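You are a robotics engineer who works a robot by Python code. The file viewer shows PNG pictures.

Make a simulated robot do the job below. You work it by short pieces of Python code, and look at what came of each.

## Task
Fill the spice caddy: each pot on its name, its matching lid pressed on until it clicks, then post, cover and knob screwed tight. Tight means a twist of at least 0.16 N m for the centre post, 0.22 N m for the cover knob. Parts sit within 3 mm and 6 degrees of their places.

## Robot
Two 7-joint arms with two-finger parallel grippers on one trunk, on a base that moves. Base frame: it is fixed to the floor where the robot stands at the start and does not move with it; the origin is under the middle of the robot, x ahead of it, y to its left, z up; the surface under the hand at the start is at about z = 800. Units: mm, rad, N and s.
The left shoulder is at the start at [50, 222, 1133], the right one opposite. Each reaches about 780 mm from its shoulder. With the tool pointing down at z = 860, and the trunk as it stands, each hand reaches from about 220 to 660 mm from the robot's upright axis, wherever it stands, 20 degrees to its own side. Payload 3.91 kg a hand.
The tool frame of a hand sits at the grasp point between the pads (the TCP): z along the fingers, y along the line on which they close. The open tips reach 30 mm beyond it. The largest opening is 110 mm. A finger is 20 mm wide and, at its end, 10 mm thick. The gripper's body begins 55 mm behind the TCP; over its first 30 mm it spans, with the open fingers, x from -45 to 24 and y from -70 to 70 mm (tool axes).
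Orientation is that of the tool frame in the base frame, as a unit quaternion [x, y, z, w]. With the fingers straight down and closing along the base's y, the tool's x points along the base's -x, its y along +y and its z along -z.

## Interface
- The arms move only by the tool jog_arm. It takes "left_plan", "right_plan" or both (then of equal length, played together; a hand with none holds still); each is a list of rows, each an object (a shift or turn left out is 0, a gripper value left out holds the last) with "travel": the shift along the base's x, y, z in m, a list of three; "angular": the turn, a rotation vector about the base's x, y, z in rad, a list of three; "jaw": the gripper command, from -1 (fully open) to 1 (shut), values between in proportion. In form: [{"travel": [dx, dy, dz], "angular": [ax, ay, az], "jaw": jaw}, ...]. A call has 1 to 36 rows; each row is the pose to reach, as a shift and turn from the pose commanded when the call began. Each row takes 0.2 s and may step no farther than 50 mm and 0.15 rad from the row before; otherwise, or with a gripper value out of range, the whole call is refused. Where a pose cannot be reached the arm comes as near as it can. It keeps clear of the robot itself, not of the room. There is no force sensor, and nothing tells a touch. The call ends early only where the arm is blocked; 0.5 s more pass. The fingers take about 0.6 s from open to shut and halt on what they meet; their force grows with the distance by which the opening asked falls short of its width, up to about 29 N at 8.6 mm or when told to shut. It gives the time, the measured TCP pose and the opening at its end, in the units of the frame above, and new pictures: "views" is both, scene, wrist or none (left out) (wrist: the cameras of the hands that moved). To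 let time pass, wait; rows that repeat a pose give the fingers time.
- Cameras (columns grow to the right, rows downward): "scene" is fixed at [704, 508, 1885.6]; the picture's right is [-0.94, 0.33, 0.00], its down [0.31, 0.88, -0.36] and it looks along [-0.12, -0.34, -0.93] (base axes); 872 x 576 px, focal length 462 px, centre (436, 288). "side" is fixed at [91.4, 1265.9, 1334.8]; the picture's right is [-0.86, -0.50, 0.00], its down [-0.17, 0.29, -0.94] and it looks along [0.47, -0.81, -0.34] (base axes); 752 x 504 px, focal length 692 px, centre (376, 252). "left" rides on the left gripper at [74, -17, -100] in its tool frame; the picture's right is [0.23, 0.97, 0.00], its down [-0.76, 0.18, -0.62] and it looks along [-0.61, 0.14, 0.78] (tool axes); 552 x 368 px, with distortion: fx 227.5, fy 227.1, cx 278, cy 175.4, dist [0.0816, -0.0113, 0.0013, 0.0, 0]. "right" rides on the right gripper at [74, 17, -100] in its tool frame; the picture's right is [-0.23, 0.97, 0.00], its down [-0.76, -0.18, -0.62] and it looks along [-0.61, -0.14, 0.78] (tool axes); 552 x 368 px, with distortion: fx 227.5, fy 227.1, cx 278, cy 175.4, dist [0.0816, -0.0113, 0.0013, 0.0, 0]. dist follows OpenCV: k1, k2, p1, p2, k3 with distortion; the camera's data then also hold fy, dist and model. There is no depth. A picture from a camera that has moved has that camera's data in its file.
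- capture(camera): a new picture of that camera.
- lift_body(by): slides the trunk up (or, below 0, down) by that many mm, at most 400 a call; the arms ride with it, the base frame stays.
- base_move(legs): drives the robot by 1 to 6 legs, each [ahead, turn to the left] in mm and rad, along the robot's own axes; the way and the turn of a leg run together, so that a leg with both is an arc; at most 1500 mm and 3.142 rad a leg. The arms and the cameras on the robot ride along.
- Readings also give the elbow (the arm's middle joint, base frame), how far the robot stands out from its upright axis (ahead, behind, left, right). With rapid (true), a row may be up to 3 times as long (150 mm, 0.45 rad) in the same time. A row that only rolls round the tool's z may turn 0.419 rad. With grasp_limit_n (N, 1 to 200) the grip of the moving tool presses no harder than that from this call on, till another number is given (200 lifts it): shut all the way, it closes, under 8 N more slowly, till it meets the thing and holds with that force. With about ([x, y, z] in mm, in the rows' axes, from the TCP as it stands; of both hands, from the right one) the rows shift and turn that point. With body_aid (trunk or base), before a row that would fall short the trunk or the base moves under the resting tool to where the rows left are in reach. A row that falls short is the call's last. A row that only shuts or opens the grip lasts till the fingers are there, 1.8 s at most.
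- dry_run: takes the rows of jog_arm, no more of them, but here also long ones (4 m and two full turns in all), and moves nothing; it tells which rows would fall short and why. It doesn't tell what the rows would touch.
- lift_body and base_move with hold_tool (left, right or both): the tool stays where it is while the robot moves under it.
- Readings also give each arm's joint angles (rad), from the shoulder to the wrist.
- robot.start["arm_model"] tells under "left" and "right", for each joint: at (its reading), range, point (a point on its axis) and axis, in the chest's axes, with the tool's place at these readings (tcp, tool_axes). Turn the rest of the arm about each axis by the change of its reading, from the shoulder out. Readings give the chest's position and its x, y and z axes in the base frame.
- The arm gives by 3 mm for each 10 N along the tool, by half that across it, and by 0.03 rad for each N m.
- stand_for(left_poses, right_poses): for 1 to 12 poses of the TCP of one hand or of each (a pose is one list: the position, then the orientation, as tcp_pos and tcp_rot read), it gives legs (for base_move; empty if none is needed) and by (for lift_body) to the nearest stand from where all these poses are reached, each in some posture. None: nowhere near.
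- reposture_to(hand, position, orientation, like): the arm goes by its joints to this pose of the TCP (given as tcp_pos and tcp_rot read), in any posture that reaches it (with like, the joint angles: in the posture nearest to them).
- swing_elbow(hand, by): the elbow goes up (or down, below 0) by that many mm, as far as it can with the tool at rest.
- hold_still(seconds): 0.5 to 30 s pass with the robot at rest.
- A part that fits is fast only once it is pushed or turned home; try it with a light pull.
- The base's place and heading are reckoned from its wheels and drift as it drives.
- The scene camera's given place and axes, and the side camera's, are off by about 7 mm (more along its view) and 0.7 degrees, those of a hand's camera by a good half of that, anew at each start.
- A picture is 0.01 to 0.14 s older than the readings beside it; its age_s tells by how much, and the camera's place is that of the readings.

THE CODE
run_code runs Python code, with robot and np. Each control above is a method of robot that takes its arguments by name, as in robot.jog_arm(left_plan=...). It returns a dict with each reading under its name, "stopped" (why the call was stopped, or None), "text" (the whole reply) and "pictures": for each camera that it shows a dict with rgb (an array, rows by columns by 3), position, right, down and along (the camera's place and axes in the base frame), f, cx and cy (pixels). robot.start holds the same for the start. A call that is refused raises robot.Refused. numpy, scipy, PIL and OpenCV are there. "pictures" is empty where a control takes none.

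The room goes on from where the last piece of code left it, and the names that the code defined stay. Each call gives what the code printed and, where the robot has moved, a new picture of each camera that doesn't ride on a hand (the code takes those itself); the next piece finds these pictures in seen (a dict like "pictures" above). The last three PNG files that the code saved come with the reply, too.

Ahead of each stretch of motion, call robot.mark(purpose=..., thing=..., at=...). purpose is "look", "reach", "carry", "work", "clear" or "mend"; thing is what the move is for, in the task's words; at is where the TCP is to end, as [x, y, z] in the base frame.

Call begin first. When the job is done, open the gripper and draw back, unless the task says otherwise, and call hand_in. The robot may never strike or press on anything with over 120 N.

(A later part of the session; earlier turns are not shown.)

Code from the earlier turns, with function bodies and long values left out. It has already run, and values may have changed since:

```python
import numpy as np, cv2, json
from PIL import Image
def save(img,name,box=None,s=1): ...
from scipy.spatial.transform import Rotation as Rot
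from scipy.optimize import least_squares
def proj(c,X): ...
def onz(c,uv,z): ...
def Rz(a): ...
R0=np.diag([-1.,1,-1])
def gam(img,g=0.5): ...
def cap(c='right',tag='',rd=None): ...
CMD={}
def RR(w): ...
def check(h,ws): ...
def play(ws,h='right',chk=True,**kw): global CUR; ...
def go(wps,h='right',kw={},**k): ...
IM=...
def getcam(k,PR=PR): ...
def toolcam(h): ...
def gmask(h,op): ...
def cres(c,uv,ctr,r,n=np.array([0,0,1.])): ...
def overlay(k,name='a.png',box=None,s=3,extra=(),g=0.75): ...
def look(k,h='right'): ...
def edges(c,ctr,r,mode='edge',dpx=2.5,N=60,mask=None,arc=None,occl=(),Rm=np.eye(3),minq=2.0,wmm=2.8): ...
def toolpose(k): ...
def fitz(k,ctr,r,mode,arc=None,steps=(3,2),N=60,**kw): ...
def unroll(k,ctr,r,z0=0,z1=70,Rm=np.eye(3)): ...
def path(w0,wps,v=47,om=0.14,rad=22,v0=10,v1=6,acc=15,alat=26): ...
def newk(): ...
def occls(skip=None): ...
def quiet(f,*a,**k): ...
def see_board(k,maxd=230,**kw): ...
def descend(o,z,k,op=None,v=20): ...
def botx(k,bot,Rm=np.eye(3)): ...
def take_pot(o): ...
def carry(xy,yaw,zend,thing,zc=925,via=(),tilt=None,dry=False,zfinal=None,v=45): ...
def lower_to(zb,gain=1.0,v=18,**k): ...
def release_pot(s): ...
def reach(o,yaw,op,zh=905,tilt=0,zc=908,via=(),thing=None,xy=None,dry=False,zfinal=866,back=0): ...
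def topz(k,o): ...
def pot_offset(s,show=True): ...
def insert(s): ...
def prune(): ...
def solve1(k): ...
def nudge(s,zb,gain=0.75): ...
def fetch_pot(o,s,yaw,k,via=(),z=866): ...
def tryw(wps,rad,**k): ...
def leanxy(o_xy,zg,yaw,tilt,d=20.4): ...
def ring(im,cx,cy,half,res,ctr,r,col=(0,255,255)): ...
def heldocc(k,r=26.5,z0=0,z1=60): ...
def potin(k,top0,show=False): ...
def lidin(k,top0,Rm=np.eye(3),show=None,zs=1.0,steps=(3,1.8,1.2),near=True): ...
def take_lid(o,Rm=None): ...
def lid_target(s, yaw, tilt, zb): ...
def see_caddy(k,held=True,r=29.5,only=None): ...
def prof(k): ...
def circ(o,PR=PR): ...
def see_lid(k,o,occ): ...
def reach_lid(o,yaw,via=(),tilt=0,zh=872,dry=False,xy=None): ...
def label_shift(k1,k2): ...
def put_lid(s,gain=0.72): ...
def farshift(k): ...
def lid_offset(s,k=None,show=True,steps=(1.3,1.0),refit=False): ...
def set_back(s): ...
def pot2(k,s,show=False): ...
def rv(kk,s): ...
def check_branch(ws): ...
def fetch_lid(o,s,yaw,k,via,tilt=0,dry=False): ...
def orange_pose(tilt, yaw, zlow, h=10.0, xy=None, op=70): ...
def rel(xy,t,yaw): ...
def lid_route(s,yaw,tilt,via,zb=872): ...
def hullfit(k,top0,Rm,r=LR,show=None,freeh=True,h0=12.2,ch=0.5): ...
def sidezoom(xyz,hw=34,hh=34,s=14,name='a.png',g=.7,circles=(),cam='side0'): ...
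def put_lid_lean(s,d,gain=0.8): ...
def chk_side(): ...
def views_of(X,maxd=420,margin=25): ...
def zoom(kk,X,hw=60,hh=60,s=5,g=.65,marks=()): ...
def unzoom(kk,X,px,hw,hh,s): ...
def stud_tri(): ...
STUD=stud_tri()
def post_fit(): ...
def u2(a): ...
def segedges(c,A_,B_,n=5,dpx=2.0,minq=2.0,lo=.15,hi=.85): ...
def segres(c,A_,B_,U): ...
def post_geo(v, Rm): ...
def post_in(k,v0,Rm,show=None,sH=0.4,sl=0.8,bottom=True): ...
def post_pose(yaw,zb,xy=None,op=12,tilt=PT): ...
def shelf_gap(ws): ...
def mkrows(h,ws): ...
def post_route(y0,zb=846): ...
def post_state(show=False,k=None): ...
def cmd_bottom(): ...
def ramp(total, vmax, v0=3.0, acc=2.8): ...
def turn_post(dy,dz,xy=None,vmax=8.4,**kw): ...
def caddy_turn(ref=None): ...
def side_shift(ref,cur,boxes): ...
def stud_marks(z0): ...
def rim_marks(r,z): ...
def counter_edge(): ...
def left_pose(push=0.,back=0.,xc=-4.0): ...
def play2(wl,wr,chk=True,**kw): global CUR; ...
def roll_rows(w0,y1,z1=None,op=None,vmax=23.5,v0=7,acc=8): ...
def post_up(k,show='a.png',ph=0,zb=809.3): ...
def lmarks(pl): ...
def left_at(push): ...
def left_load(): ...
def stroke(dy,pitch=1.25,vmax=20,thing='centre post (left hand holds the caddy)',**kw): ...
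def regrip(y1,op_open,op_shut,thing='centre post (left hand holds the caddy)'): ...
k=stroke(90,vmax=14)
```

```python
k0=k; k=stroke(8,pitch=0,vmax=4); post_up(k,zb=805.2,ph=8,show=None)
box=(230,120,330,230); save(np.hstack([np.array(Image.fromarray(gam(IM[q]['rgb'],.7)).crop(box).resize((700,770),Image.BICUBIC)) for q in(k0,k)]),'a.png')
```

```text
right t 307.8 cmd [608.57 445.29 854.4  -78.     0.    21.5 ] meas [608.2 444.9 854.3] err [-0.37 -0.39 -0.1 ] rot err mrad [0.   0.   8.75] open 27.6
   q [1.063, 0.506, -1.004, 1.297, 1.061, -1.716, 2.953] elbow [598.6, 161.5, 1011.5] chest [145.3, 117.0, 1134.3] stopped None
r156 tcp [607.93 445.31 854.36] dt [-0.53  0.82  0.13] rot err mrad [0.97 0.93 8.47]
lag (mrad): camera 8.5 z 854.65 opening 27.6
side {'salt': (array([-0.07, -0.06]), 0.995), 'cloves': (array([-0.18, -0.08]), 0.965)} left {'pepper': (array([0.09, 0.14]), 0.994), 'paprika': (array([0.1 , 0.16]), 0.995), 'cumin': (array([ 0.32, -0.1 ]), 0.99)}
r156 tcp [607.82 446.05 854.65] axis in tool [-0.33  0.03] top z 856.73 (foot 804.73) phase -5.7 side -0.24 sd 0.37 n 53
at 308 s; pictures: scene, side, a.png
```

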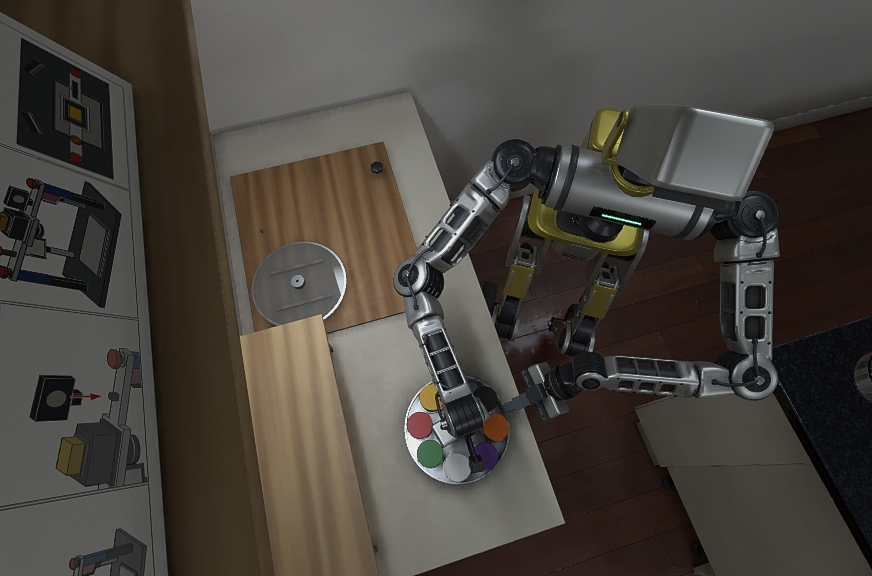

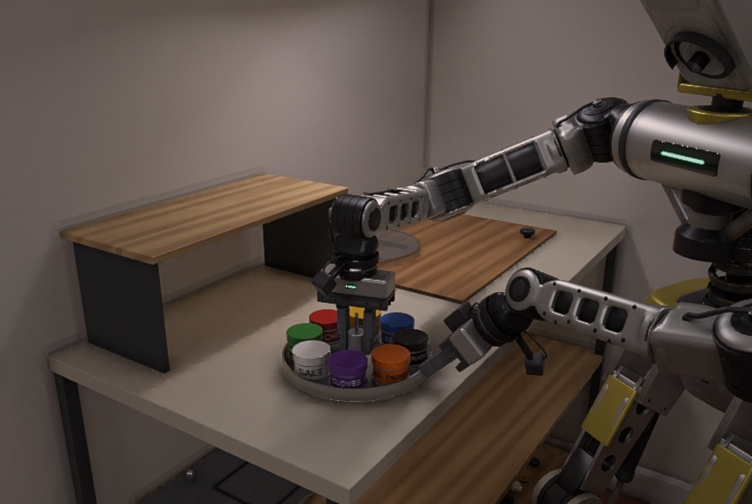

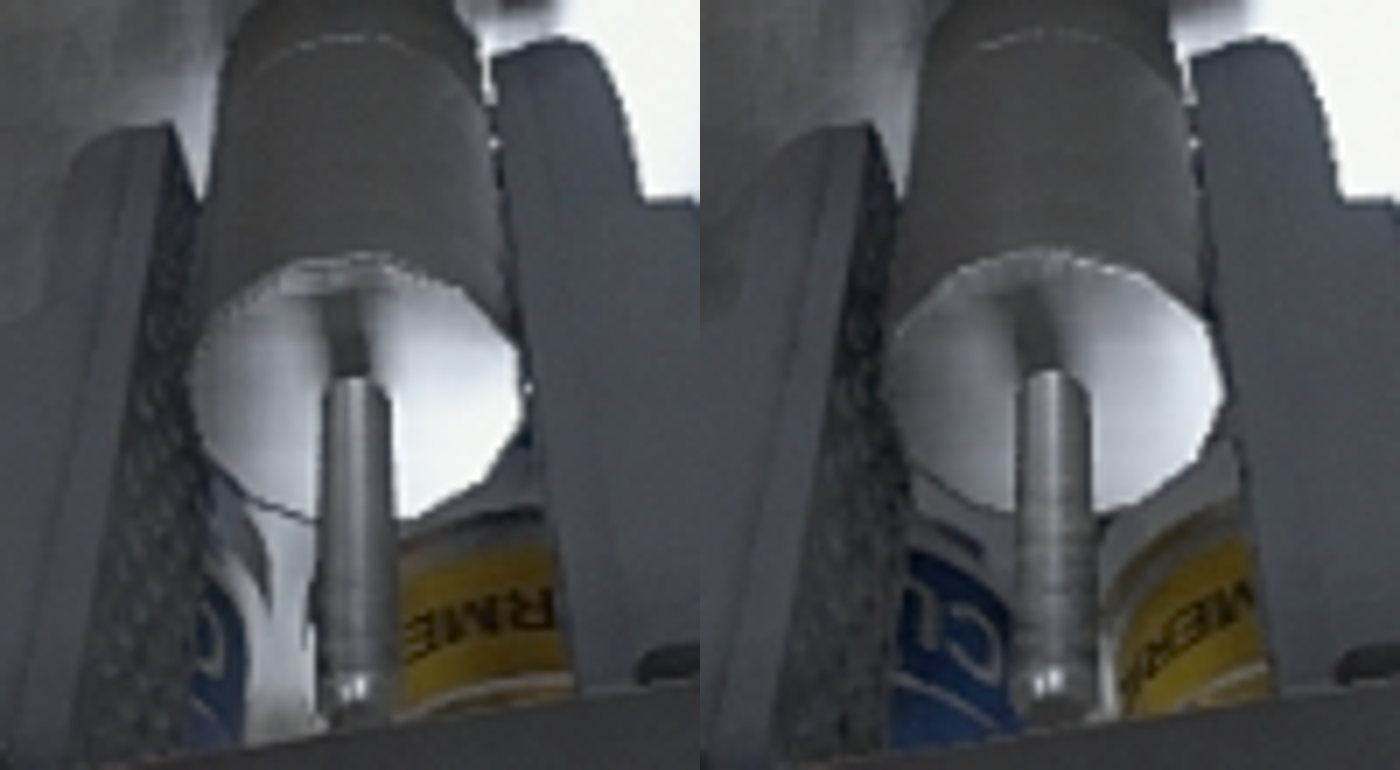

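```python
w=CMD['right'].copy(); o=w.copy(); o[5]=46
HUB=np.array([864.0,-7.3]); hv=np.r_[HUB+[.5,-.4],886,0,0,48]
up1=o.copy(); up1[2]=898; ex=np.r_[w[:2]+60*u2(-78),902,-76,0,46]
ws=[o]+path(o,[up1,ex,[690,60,900,-30,0,48],hv],rad=[12,40,130,20],acc=12,v1=4)
print(len(ws),'shelf gap',shelf_gap(ws),np.round(ws[:8],1))
tx=check('right',ws); print(tx)
if tx=='every row is in reach':
    robot.mark(purpose='reach',thing='cover',at=[864.,-7.,860.]); play(ws); k=newk(); look(k)
    save(np.array(Image.fromarray(gam(IM[k]['rgb'],.75)).crop((0,0,552,260)).resize((1380,650),Image.BICUBIC)),'a.png'); save(zoom(k,[864,-7,838],45,40,10),'b.png')
    pl=cap('left'); save(np.array(Image.fromarray(gam(pl['rgb'],.7)).crop((0,100,200,220)).resize((1200,720),Image.BICUBIC)),'c.png')
```

```text
19 shelf gap 36.66841013079394 [[608.6 445.3 854.4 -78.    0.   46. ]
 [608.6 445.3 869.9 -78.    0.   46. ]
 [608.6 445.  889.5 -78.    0.   46. ]
 [611.2 433.1 898.8 -77.6   0.   46. ]
 [615.9 410.9 900.3 -76.8   0.   46. ]
 [623.  377.4 901.6 -74.2   0.   46.1]
 [632.1 334.1 901.7 -68.6   0.   46.3]
 [641.6 289.2 901.4 -62.3   0.   46.6]]
every row is in reach
right t 312.3 cmd [864.5  -7.7 886.    0.    0.   48. ] meas [861.4  -8.3 886.8] err [-3.1 -0.6  0.8] rot err mrad [ 6. -2. -4.] open 47.4
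   q [0.668, 1.632, -0.946, 1.168, 1.731, -1.333, 0.511] elbow [608.2, -128.0, 1139.3] chest [144.4, 116.3, 1131.4] stopped None
r157 tcp [861.77  -8.18 886.62] dt [ 0.74  0.25 -0.37] rot err mrad [ 4.26 -0.05 -3.79]
at 312 s; pictures: scene, side, a.png, b.png, c.png
```

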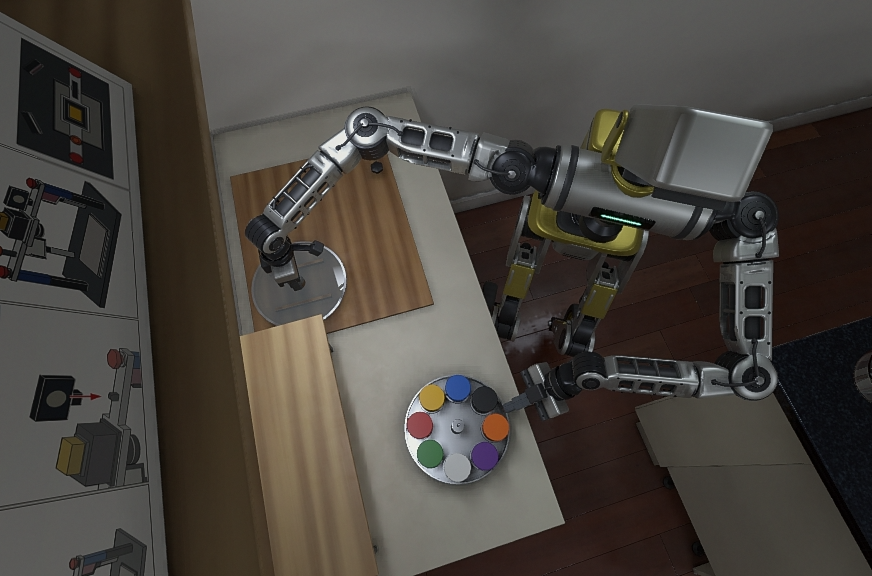

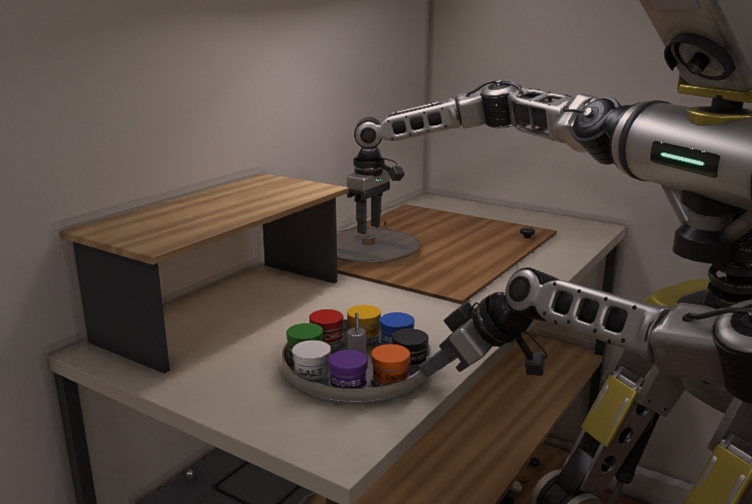

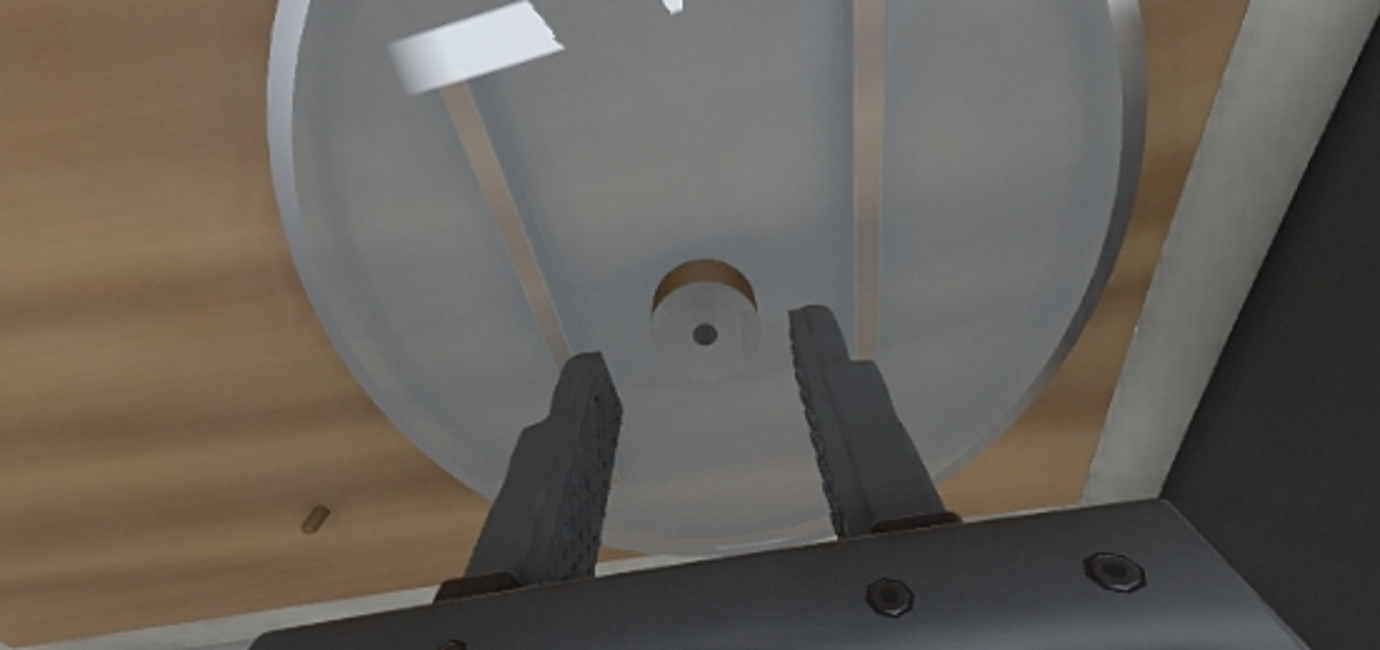

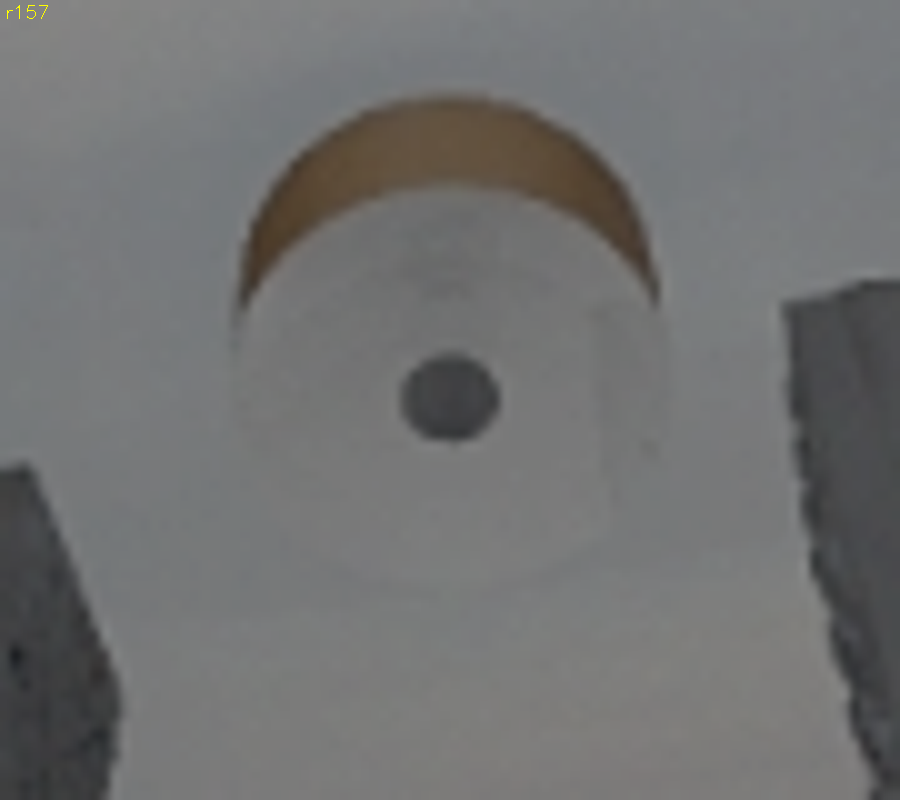

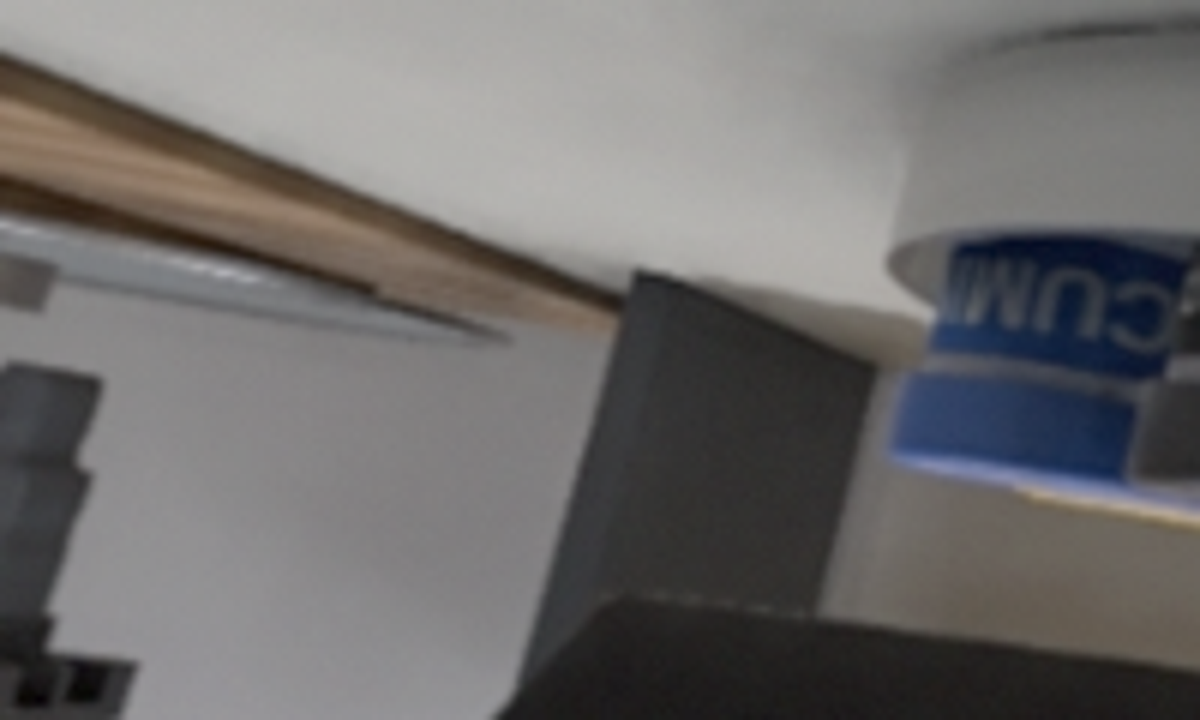

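```python
def cover_fit(keys,v0,show=None,steps=(4,2.5,1.6)):
    v=np.array(v0,float)  # x,y,z of rim top, inner radius of the metal rim
    for dpx in steps:
        Us={}
        for q in keys:
            cc=getcam(q); u=edges(cc,v[:3],v[3],'edge',dpx=dpx,N=240,mask=gmask('right',IM[q]['op']),minq=3)
            if len(u): 
                X=onz(cc,u,v[2]); u=u[np.linalg.norm(X-cc['position'],axis=1)<210]
            if len(u)>5: Us[q]=u
        s=least_squares(lambda x:np.concatenate([cres(getcam(q),u,x[:3],x[3],np.array([0,0,1.])) for q,u in Us.items()]),v,loss='cauchy',f_scale=.5); v=s.x
    e=s.fun; print(v,{q:len(u) for q,u in Us.items()},'inliers %d/%d'%((abs(e)<1).sum(),len(e))); return v
hole=unzoom(k,[864,-7,838],(451,398),45,40,10); cc=getcam(k)
for z in (838,841,844,847): print(z,onz(cc,hole,z))
KS=['r157','r89','r98','r99','r90','r33','r71']
for z0 in (826,829): 
    vi=cover_fit(KS,[864.5,-7.3,z0,115]); vo=cover_fit(KS,[864.5,-7.3,z0,121])
overlay('r157','a.png',(0,0,552,260),2,extra=[(vi[:3],vi[3]),(vo[:3],vo[3])]); overlay('r98','b.png',(300,0,552,200),4,extra=[(vi[:3],vi[3]),(vo[:3],vo[3])]);
```

```text
838 [[863.4   -6.76 838.  ]]
841 [[861.82  -6.45 841.  ]]
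844 [[860.25  -6.13 844.  ]]
847 [[858.67  -5.81 847.  ]]
[863.41  -7.8  825.71 116.81] {'r157': 25, 'r89': 15, 'r98': 32, 'r99': 39, 'r90': 8, 'r71': 24} inliers 132/143
[867.13  -7.75 824.41 119.33] {'r157': 28, 'r89': 7, 'r98': 12, 'r99': 18, 'r71': 23} inliers 67/88
[860.17  -6.23 828.96 114.35] {'r157': 48, 'r89': 12, 'r98': 32, 'r99': 40, 'r71': 9} inliers 122/141
code25:10: RuntimeWarning: invalid value encountered in cast
  if mask is not None: ok&=mask[np.clip(u[:,1].astype(int),0,Hh-1),np.clip(u[:,0].astype(int),0,Ww-1)]==0
[860.61  -8.9  831.85 119.43] {'r89': 19, 'r98': 15, 'r99': 11, 'r90': 6, 'r71': 27} inliers 69/78
at 312 s; pictures: a.png, b.png
```

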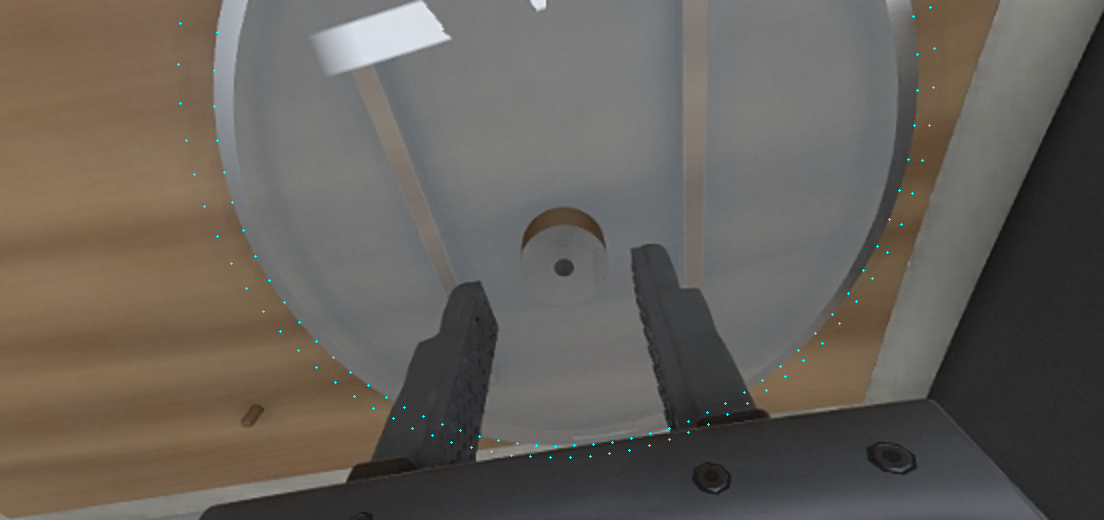

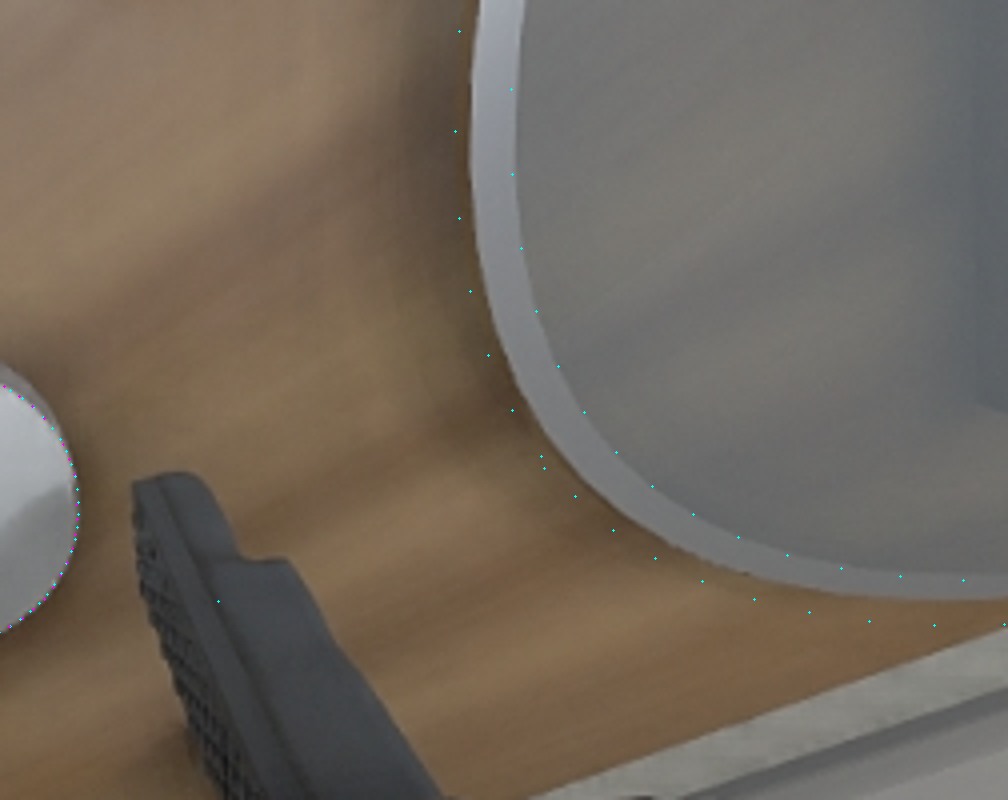

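```python
def hand_fit(D_,v0):
    s=least_squares(lambda x:np.concatenate([cres(getcam(q),u,x[:3],x[3],np.array([0,0,1.])) for q,u in D_.items()]),v0,loss='soft_l1',f_scale=.5); print(s.x,s.fun.round(1)); return s.x
f2=lambda L:(np.array(L)+.5)/2; f4=lambda L:(np.array(L)+.5)/4+[300,0]
vi=hand_fit({'r157':f2([(247,5),(236,70),(236,120),(246,175),(270,235),(889,5),(897,70),(895,130),(882,190),(858,245)]),'r98':f4([(524,10),(517,120),(524,250),(560,368),(618,452),(695,514),(788,555),(900,573),(1000,574)])},[863,-7,828,112])
vo=hand_fit({'r157':f2([(222,5),(214,90),(226,180),(262,262),(330,352),(912,5),(917,90),(905,165),(870,245),(815,325)]),'r98':f4([(480,10),(471,150),(483,290),(520,395),(580,475),(665,545),(760,580),(900,598),(1000,596)])},[863,-7,828,117])
vi=cover_fit(KS,vi,steps=(1.6,1.2)); vo=cover_fit(KS,vo,steps=(1.6,1.2))
def hub_fit(k,xy):
    cc=getcam(k); U=lambda L:np.array([unzoom(k,[864,-7,838],p,45,40,10) for p in L])
    top=U([(243,305),(290,245),(360,200),(450,183),(545,205),(610,252),(655,305),(670,390),(640,500),(560,570),(450,596),(330,565),(228,400)]); bot=U([(247,245),(285,170),(350,115),(450,92),(545,115),(612,175),(648,245)]); hl=U([(402,398),(451,354),(500,398),(451,442)]); n=np.array([0,0,1.])
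    s=least_squares(lambda x:np.r_[cres(cc,top,np.r_[x[:3]],x[3],n),cres(cc,bot,np.r_[x[:2],x[4]],x[3],n),cres(cc,hl,x[:3],x[5],n),(x[:2]-xy)*1.0],[*xy,840,16,828,3.5]); print('hub x,y,ztop,r,zfoot,rhole',s.x,s.fun.round(1)); return s.x
hb=hub_fit(k,(vi[:2]+vo[:2])/2)
overlay('r157','a.png',(0,0,552,260),2,extra=[(vi[:3],vi[3]),(vo[:3],vo[3]),(hb[:3],hb[3])]);
```

```text
[863.48  -6.61 824.95 112.53] [ 1.6  0.4 -0.5 -2.2 -4.9  2.   0.2 -0.5 -1.4 -3.  -0.1 -0.4 -0.  -0.  -0.2  0.2  0.9  0.6  0.2]
[863.17  -6.84 824.5  117.77] [ 0.6  0.1 -0.1 -2.  -1.5  1.2  0.2 -0.7 -3.3 -3.4 -1.7 -1.1  0.   0.4 -0.   1.4  1.   0.3 -0.1]
[863.48  -7.11 825.78 112.39] {'r157': 43, 'r89': 9, 'r98': 32, 'r99': 39, 'r71': 20} inliers 136/143
[863.34  -6.91 825.28 117.6 ] {'r157': 39, 'r98': 34, 'r99': 40} inliers 109/113
hub x,y,ztop,r,zfoot,rhole [863.42  -6.95 838.54  16.42 821.99   3.59] [ 0.2  0.2  0.4  0.3 -0.  -0.5 -0.  -0.4  0.3  0.5  0.4  0.2 -0.4 -0.5 -0.3  0.2  0.2  0.1 -0.4 -0.2 -0.2  0.4  0.2 -0.4  0.   0.1]
at 312 s; pictures: a.png
```

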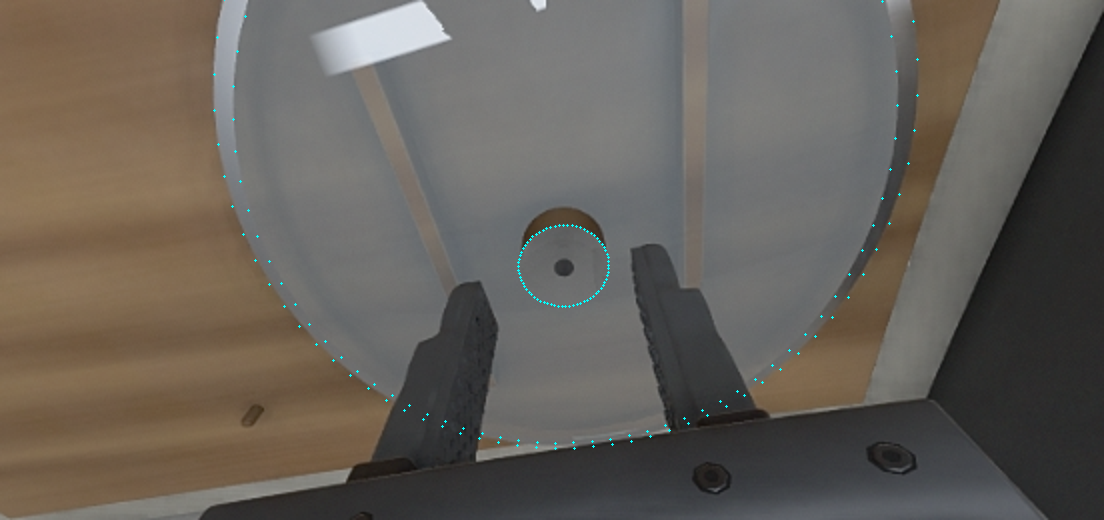

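```python
HUB=np.array([863.4,-7.0]); t,Rt=toolpose(k); err=t-CMD['right'][:3]
g=np.r_[HUB-0.55*err[:2],858.0,0,0,46]; mid=g.copy(); mid[2]+=14
go([mid,g],v=20,rad=8,v1=4); k=newk(); look(k); t,Rt=toolpose(k)
def hub_in(k,top0,show='b.png',r=16.4,h=15.5,rh=3.6,zs=1.0,Rm=np.eye(3)):
    c=dict(toolcam('right'),rgb=IM[k]['rgb']); m=gmask('right',IM[k]['op']); v=np.r_[top0,h,rh]; n=Rm[:,2]
    for d in (3.5,2,1.3):
        u0=edges(c,v[:3],v[4],'edge',dpx=min(d,2.5),N=24,Rm=Rm); u1=edges(c,v[:3],r,'edge',dpx=d,N=60,mask=m,Rm=Rm,minq=2.5); u2=edges(c,v[:3]+n*v[3],r,'edge',dpx=d,N=24,mask=m,arc=(-45,70),Rm=Rm)
        s=least_squares(lambda x:np.r_[cres(c,u0,x[:3],x[4],n),cres(c,u1,x[:3],r,n),cres(c,u2,x[:3]+n*x[3],r,n),(x[2]-top0[2])*zs],v,loss='cauchy',f_scale=.4); v=s.x
    e=s.fun[:-1]; print(k,'hub in hand (top centre, height, hole r)',v,'sd %.2f n %d+%d+%d good %d'%(np.sqrt(np.mean(e[abs(e)<1]**2)),len(u0),len(u1),len(u2),(abs(e)<1).sum()))
    if show:
        box=(230,90,330,190); im=np.array(Image.fromarray(gam(c['rgb'],.7)).crop(box).resize((900,900),Image.BICUBIC)); a=np.linspace(0,6.28,40)
        for cc_,rr in((v[:3],r),(v[:3]+n*v[3],r),(v[:3],v[4])):
            for u in (proj(c,cc_+np.c_[rr*np.cos(a),rr*np.sin(a),0*a]@Rm.T)-box[:2])*9-.5: cv2.circle(im,(int(round(u[0])),int(round(u[1]))),1,(0,255,255),-1)
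        for u in (np.vstack([u0,u1,u2])-box[:2])*9-.5: cv2.circle(im,(int(round(u[0])),int(round(u[1]))),1,(255,0,255),-1)
        save(im,show)
    return v
h0=Rt.T@(np.r_[HUB,838.5]-t); print('expected',h0); vh=hub_in(k,h0)
```

```text
right t 313.4 cmd [864.9   -6.74 858.     0.     0.    46.  ] meas [863.4  -4.8 857.5] err [-1.5   1.94 -0.5 ] rot err mrad [ 0.  0. -4.] open 46.1
   q [0.637, 1.588, -0.974, 1.136, 1.73, -1.274, 0.506] elbow [608.2, -120.9, 1130.7] chest [144.4, 116.3, 1131.4] stopped None
r158 tcp [863.34  -5.13 856.76] dt [-0.11 -0.66 -1.48] rot err mrad [ 0.75 -0.44 -3.23]
expected [-0.05 -1.88 18.26]
r158 hub in hand (top centre, height, hole r) [-1.59 -1.73 20.49 16.34  3.54] sd 0.15 n 24+49+24 good 95
at 313 s; pictures: scene, side, b.png
```

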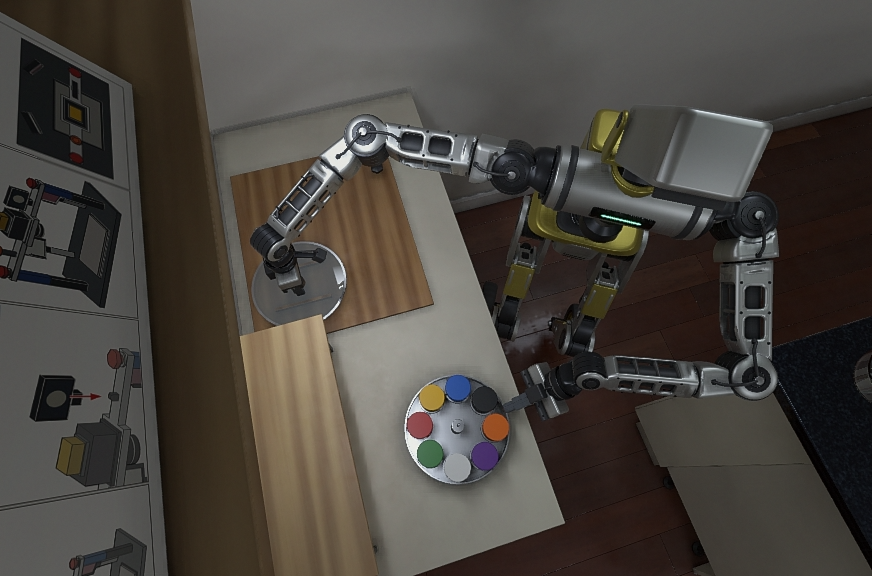

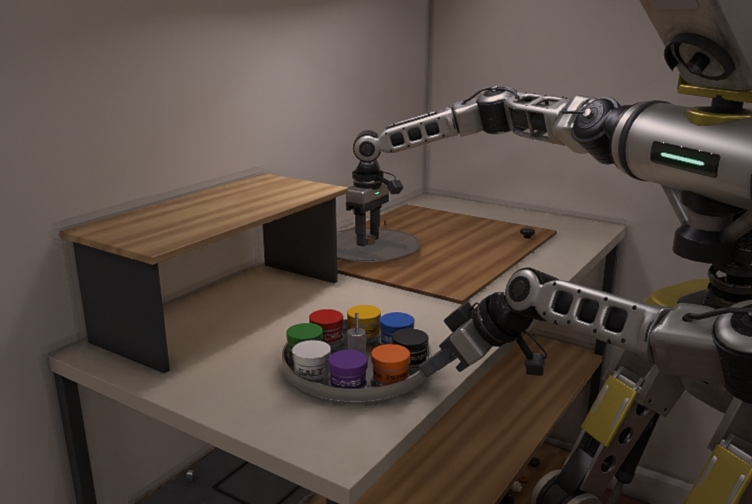

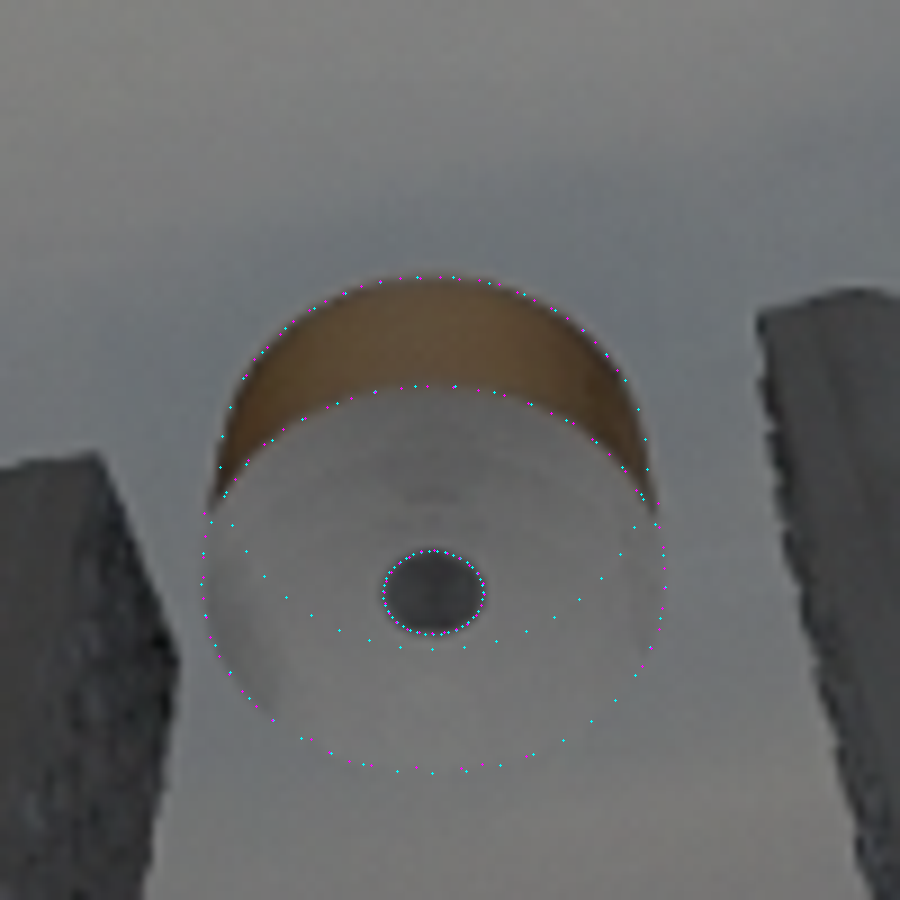

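```python
w=CMD['right'].copy(); w[1]-=1.2; a=w.copy(); a[5]=42; b=w.copy(); b[5]=16
play([a,b],chk=False); k=newk(); look(k); t,Rt=toolpose(k); RmC=Rt.T@Rz(0)@R0
for r_ in (16.0,16.4): vh=hub_in(k,np.array([0,0,18.5]),r=r_,Rm=RmC,zs=0.3)
def ring_in(k,top,Rm,show='a.png',dz=13.0):
    # the metal ring's two edges, in the tool frame: gives depth and the disc's lean
    c=dict(toolcam('right'),rgb=IM[k]['rgb']); m=gmask('right',IM[k]['op']); v=np.r_[top+Rm[:,2]*dz,0,0]
    G=lambda v:Rm@Rot.from_rotvec(np.radians([v[3],v[4],0])).as_matrix()
    for d in (4,2.5,1.4):
        Us=[edges(c,v[:3],r,'edge',dpx=d,N=200,mask=m,Rm=G(v),minq=3) for r in(112.4,117.6)]
        s=least_squares(lambda x:np.r_[np.concatenate([cres(c,u,x[:3],r,G(x)[:,2]) for u,r in zip(Us,(112.4,117.6))]),(x[:2]-(top+G(x)[:,2]*dz)[:2])*.3],v,loss='cauchy',f_scale=.5); v=s.x
    e=s.fun[:-2]; print(k,'ring centre, lean deg',v,'good %d/%d'%((abs(e)<1).sum(),len(e)))
    if show:
        im=np.array(Image.fromarray(gam(c['rgb'],.7)).crop((0,0,552,260)).resize((1380,650),Image.BICUBIC)); a=np.linspace(0,6.28,150)
        for r in(112.4,117.6):
            X=v[:3]+np.c_[r*np.cos(a),r*np.sin(a),0*a]@G(v).T; X=X[(X-c['position'])@c['along']>40]
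            for u in proj(c,X)*2.5-.5: cv2.circle(im,(int(round(u[0])),int(round(u[1]))),1,(0,255,255),-1)
        for u in np.vstack(Us)*2.5-.5: cv2.circle(im,(int(round(u[0])),int(round(u[1]))),1,(255,0,255),-1)
        save(im,show)
    return v
vr=ring_in(k,np.array([0,0,18.5]),RmC)
```

```text
right t 314.1 cmd [864.9   -7.94 858.     0.     0.    16.  ] meas [864.1  -7.4 857.4] err [-0.8   0.54 -0.6 ] rot err mrad [ 0.  0. -4.] open 31.5
   q [0.635, 1.593, -0.976, 1.136, 1.735, -1.271, 0.503] elbow [611.9, -122.5, 1128.9] chest [144.4, 116.3, 1131.4] stopped None
r159 tcp [863.91  -7.35 857.37] dt [-0.37  0.11 -0.06] rot err mrad [-1.31 -0.19  0.56]
r159 hub in hand (top centre, height, hole r) [-0.52 -0.05 17.45 15.95  3.44] sd 0.12 n 24+32+23 good 79
r159 hub in hand (top centre, height, hole r) [-2.41 -0.47 20.31 16.33  3.52] sd 0.12 n 24+32+23 good 79
r159 ring centre, lean deg [-0.35 -0.08 33.35 -0.02  0.04] good 156/156
at 314 s; pictures: scene, side, b.png, a.png
```

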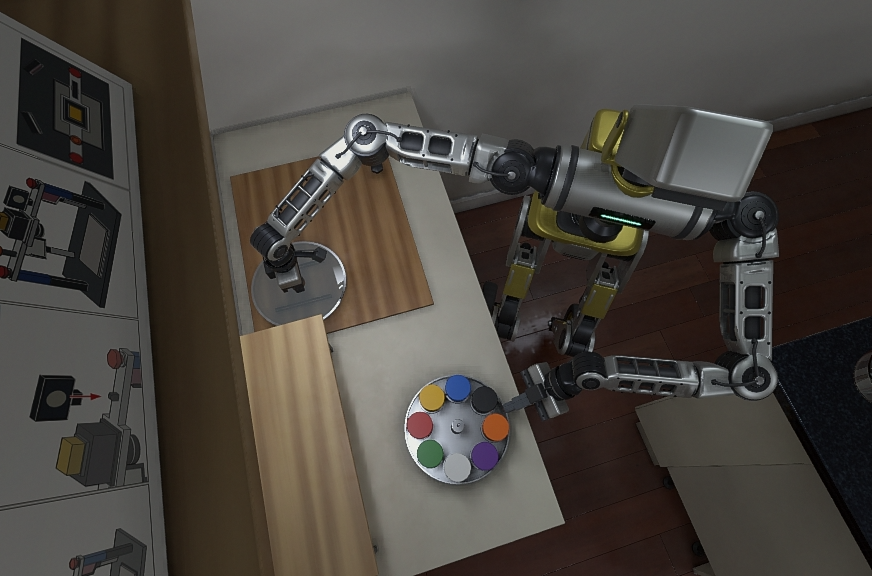

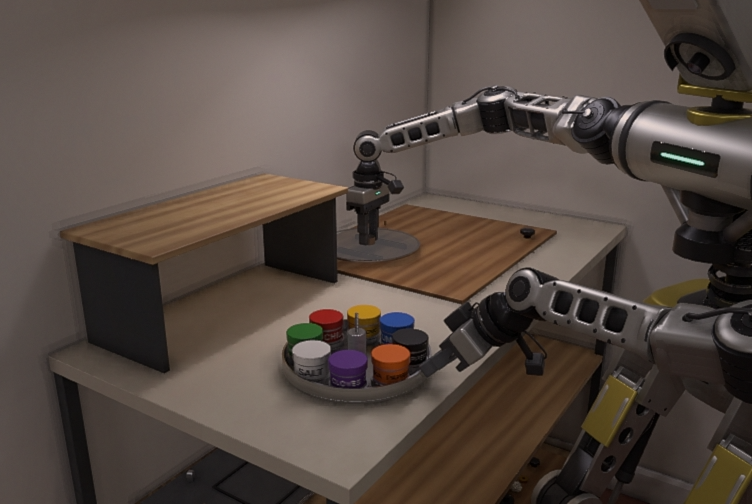

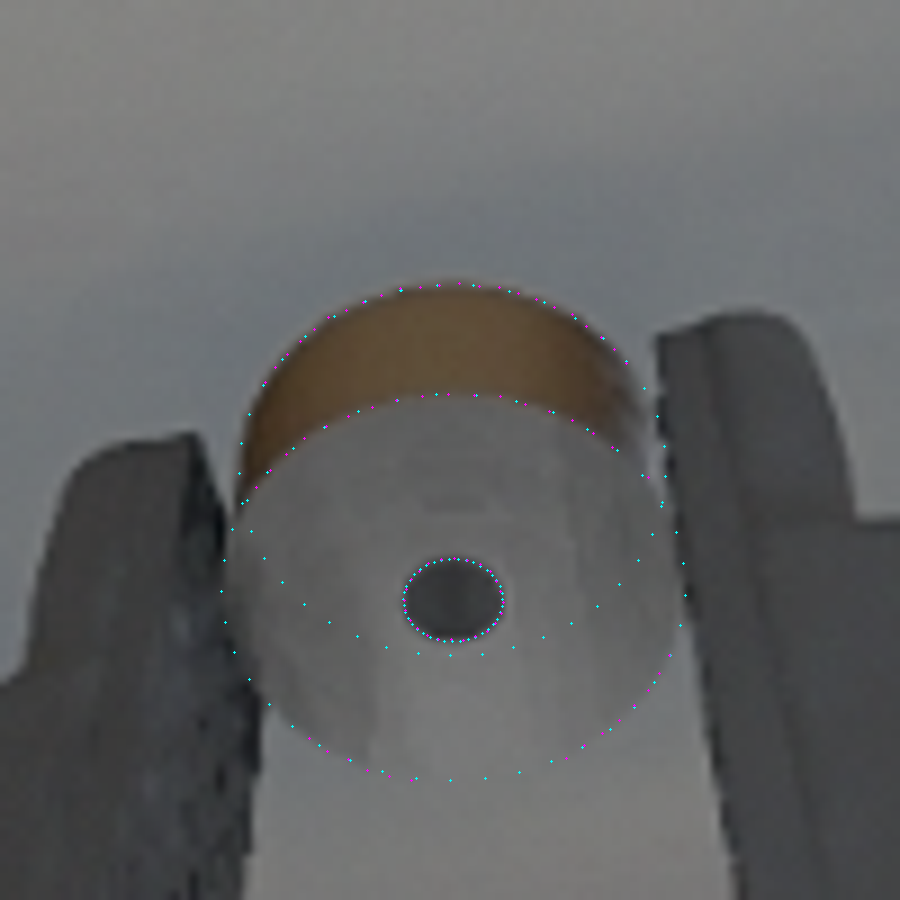

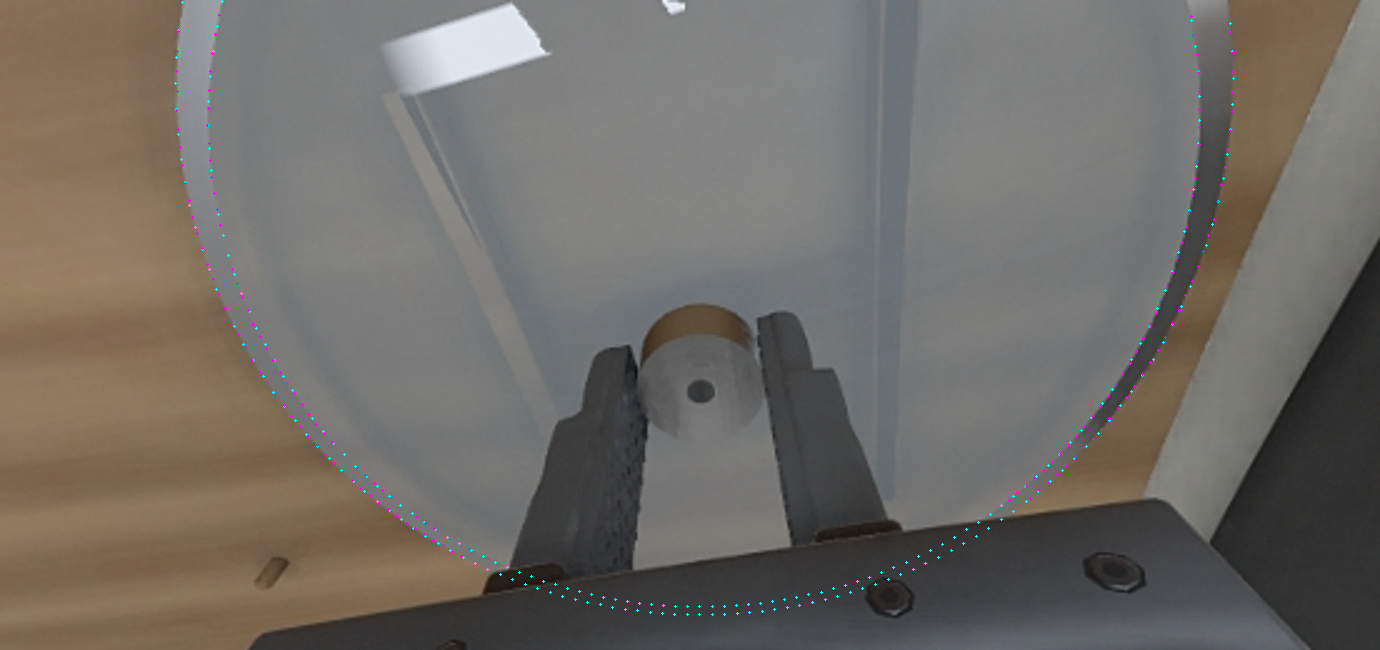

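```python
HT=np.array([-0.48,-0.05,17.45]); HU=HT+RmC[:,2]*20.0
def cover_pose(zu,xy,yaw=0): 
    w=np.r_[0,0,0,yaw,0,16.]; w[:3]=np.r_[xy,zu]-RR(w)@HU; return w
we=cover_pose(910,STUD[:2]+[.7,-.5]); w=CMD['right']
ws=path(w,[[w[0],w[1],885,0,0,16],[690,-15,915,0,0,16],[625,200,946,0,0,16],we],rad=[14,110,110,20],acc=9,v=40,v0=5,v1=3)
print(len(ws),'cover edge to shelf corner',min(np.hypot(max(0,807-q[0]),max(0,164-q[1])) for q in ws)-118,[ (int(q[1]),int(q[2])) for q in ws])
tx=check('right',ws+[cover_pose(857,STUD[:2])]); print(tx)
if tx=='every row is in reach':
    robot.mark(purpose='carry',thing='cover',at=[float(x) for x in cover_pose(857,STUD[:2])[:3]]); play(ws); k=newk(); look(k)
    vh=hub_in(k,HT,r=16,h=16,Rm=RmC,zs=0.3,show=None); vr=ring_in(k,HT,RmC,dz=15.9,show=None); see_caddy(k,held=False)
    overlay(k,'a.png',(60,0,500,250),3,extra=[(np.r_[STUD[:2],890.3],3),(np.r_[STUD[:2],857.2],13.8)])
    t,Rt=toolpose(k); U_=t+Rt@HU; print('hub underside',U_)
    _=sidezoom(np.r_[STUD[:2],890],hw=30,hh=36,name='b.png',circles=[(np.r_[STUD[:2],890.3],3),(np.r_[STUD[:2],857.2],13.8),(t+Rt@HT,16),(t+Rt@HT-[0,0,16],16)])
```

```text
21 cover edge to shelf corner 45.62926388484311 [(-7, 867), (-8, 883), (-8, 889), (-10, 893), (-11, 899), (-7, 907), (11, 914), (40, 921), (76, 928), (113, 933), (152, 937), (190, 941), (229, 944), (269, 945), (308, 946), (347, 946), (380, 947), (406, 947), (426, 947), (439, 947), (445, 947)]
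every row is in reach
right t 318.7 cmd [608.09 445.32 947.45   0.     0.    16.  ] meas [606.4 446.9 948.2] err [-1.69  1.58  0.75] rot err mrad [-2.  0. -4.] open 31.5
   q [1.312, 0.559, -1.126, 1.349, 1.281, -1.813, 1.684] elbow [619.9, 164.6, 1073.3] chest [145.5, 116.2, 1133.8] stopped None
r160 tcp [606.03 446.47 948.34] dt [-0.73 -0.86  0.29] rot err mrad [-2.2  -1.99 -1.82]
r160 hub in hand (top centre, height, hole r) [-0.72 -0.1  17.87 16.11  3.47] sd 0.15 n 24+36+23 good 83
r160 ring centre, lean deg [-0.2  -0.08 33.4  -0.    0.03] good 165/165
r160 on_turmeric d [-0.13  0.23] r 28.35 sd 0.09 n 20/20 
r160 on_chilli d [0.62 1.03] r 28.35 sd 0.20 n 26/26 
r160 on_salt d [0.42 0.79] r 28.30 sd 0.19 n 40/40 
r160 on_cloves d [0.08 1.42] r 27.67 sd 0.29 n 34/34 DROPPED
r160 on_paprika d [0.1  0.04] r 28.35 sd 0.26 n 14/14 DROPPED
r160 on_cumin d [0.03 0.07] r 28.02 sd 0.20 n 39/39 
pose corr [-0.48 -0.05  0.41  0.02 -0.02 -0.02]
hub underside [606.63 445.81 910.52]
at 319 s; pictures: scene, side, a.png, b.png
```

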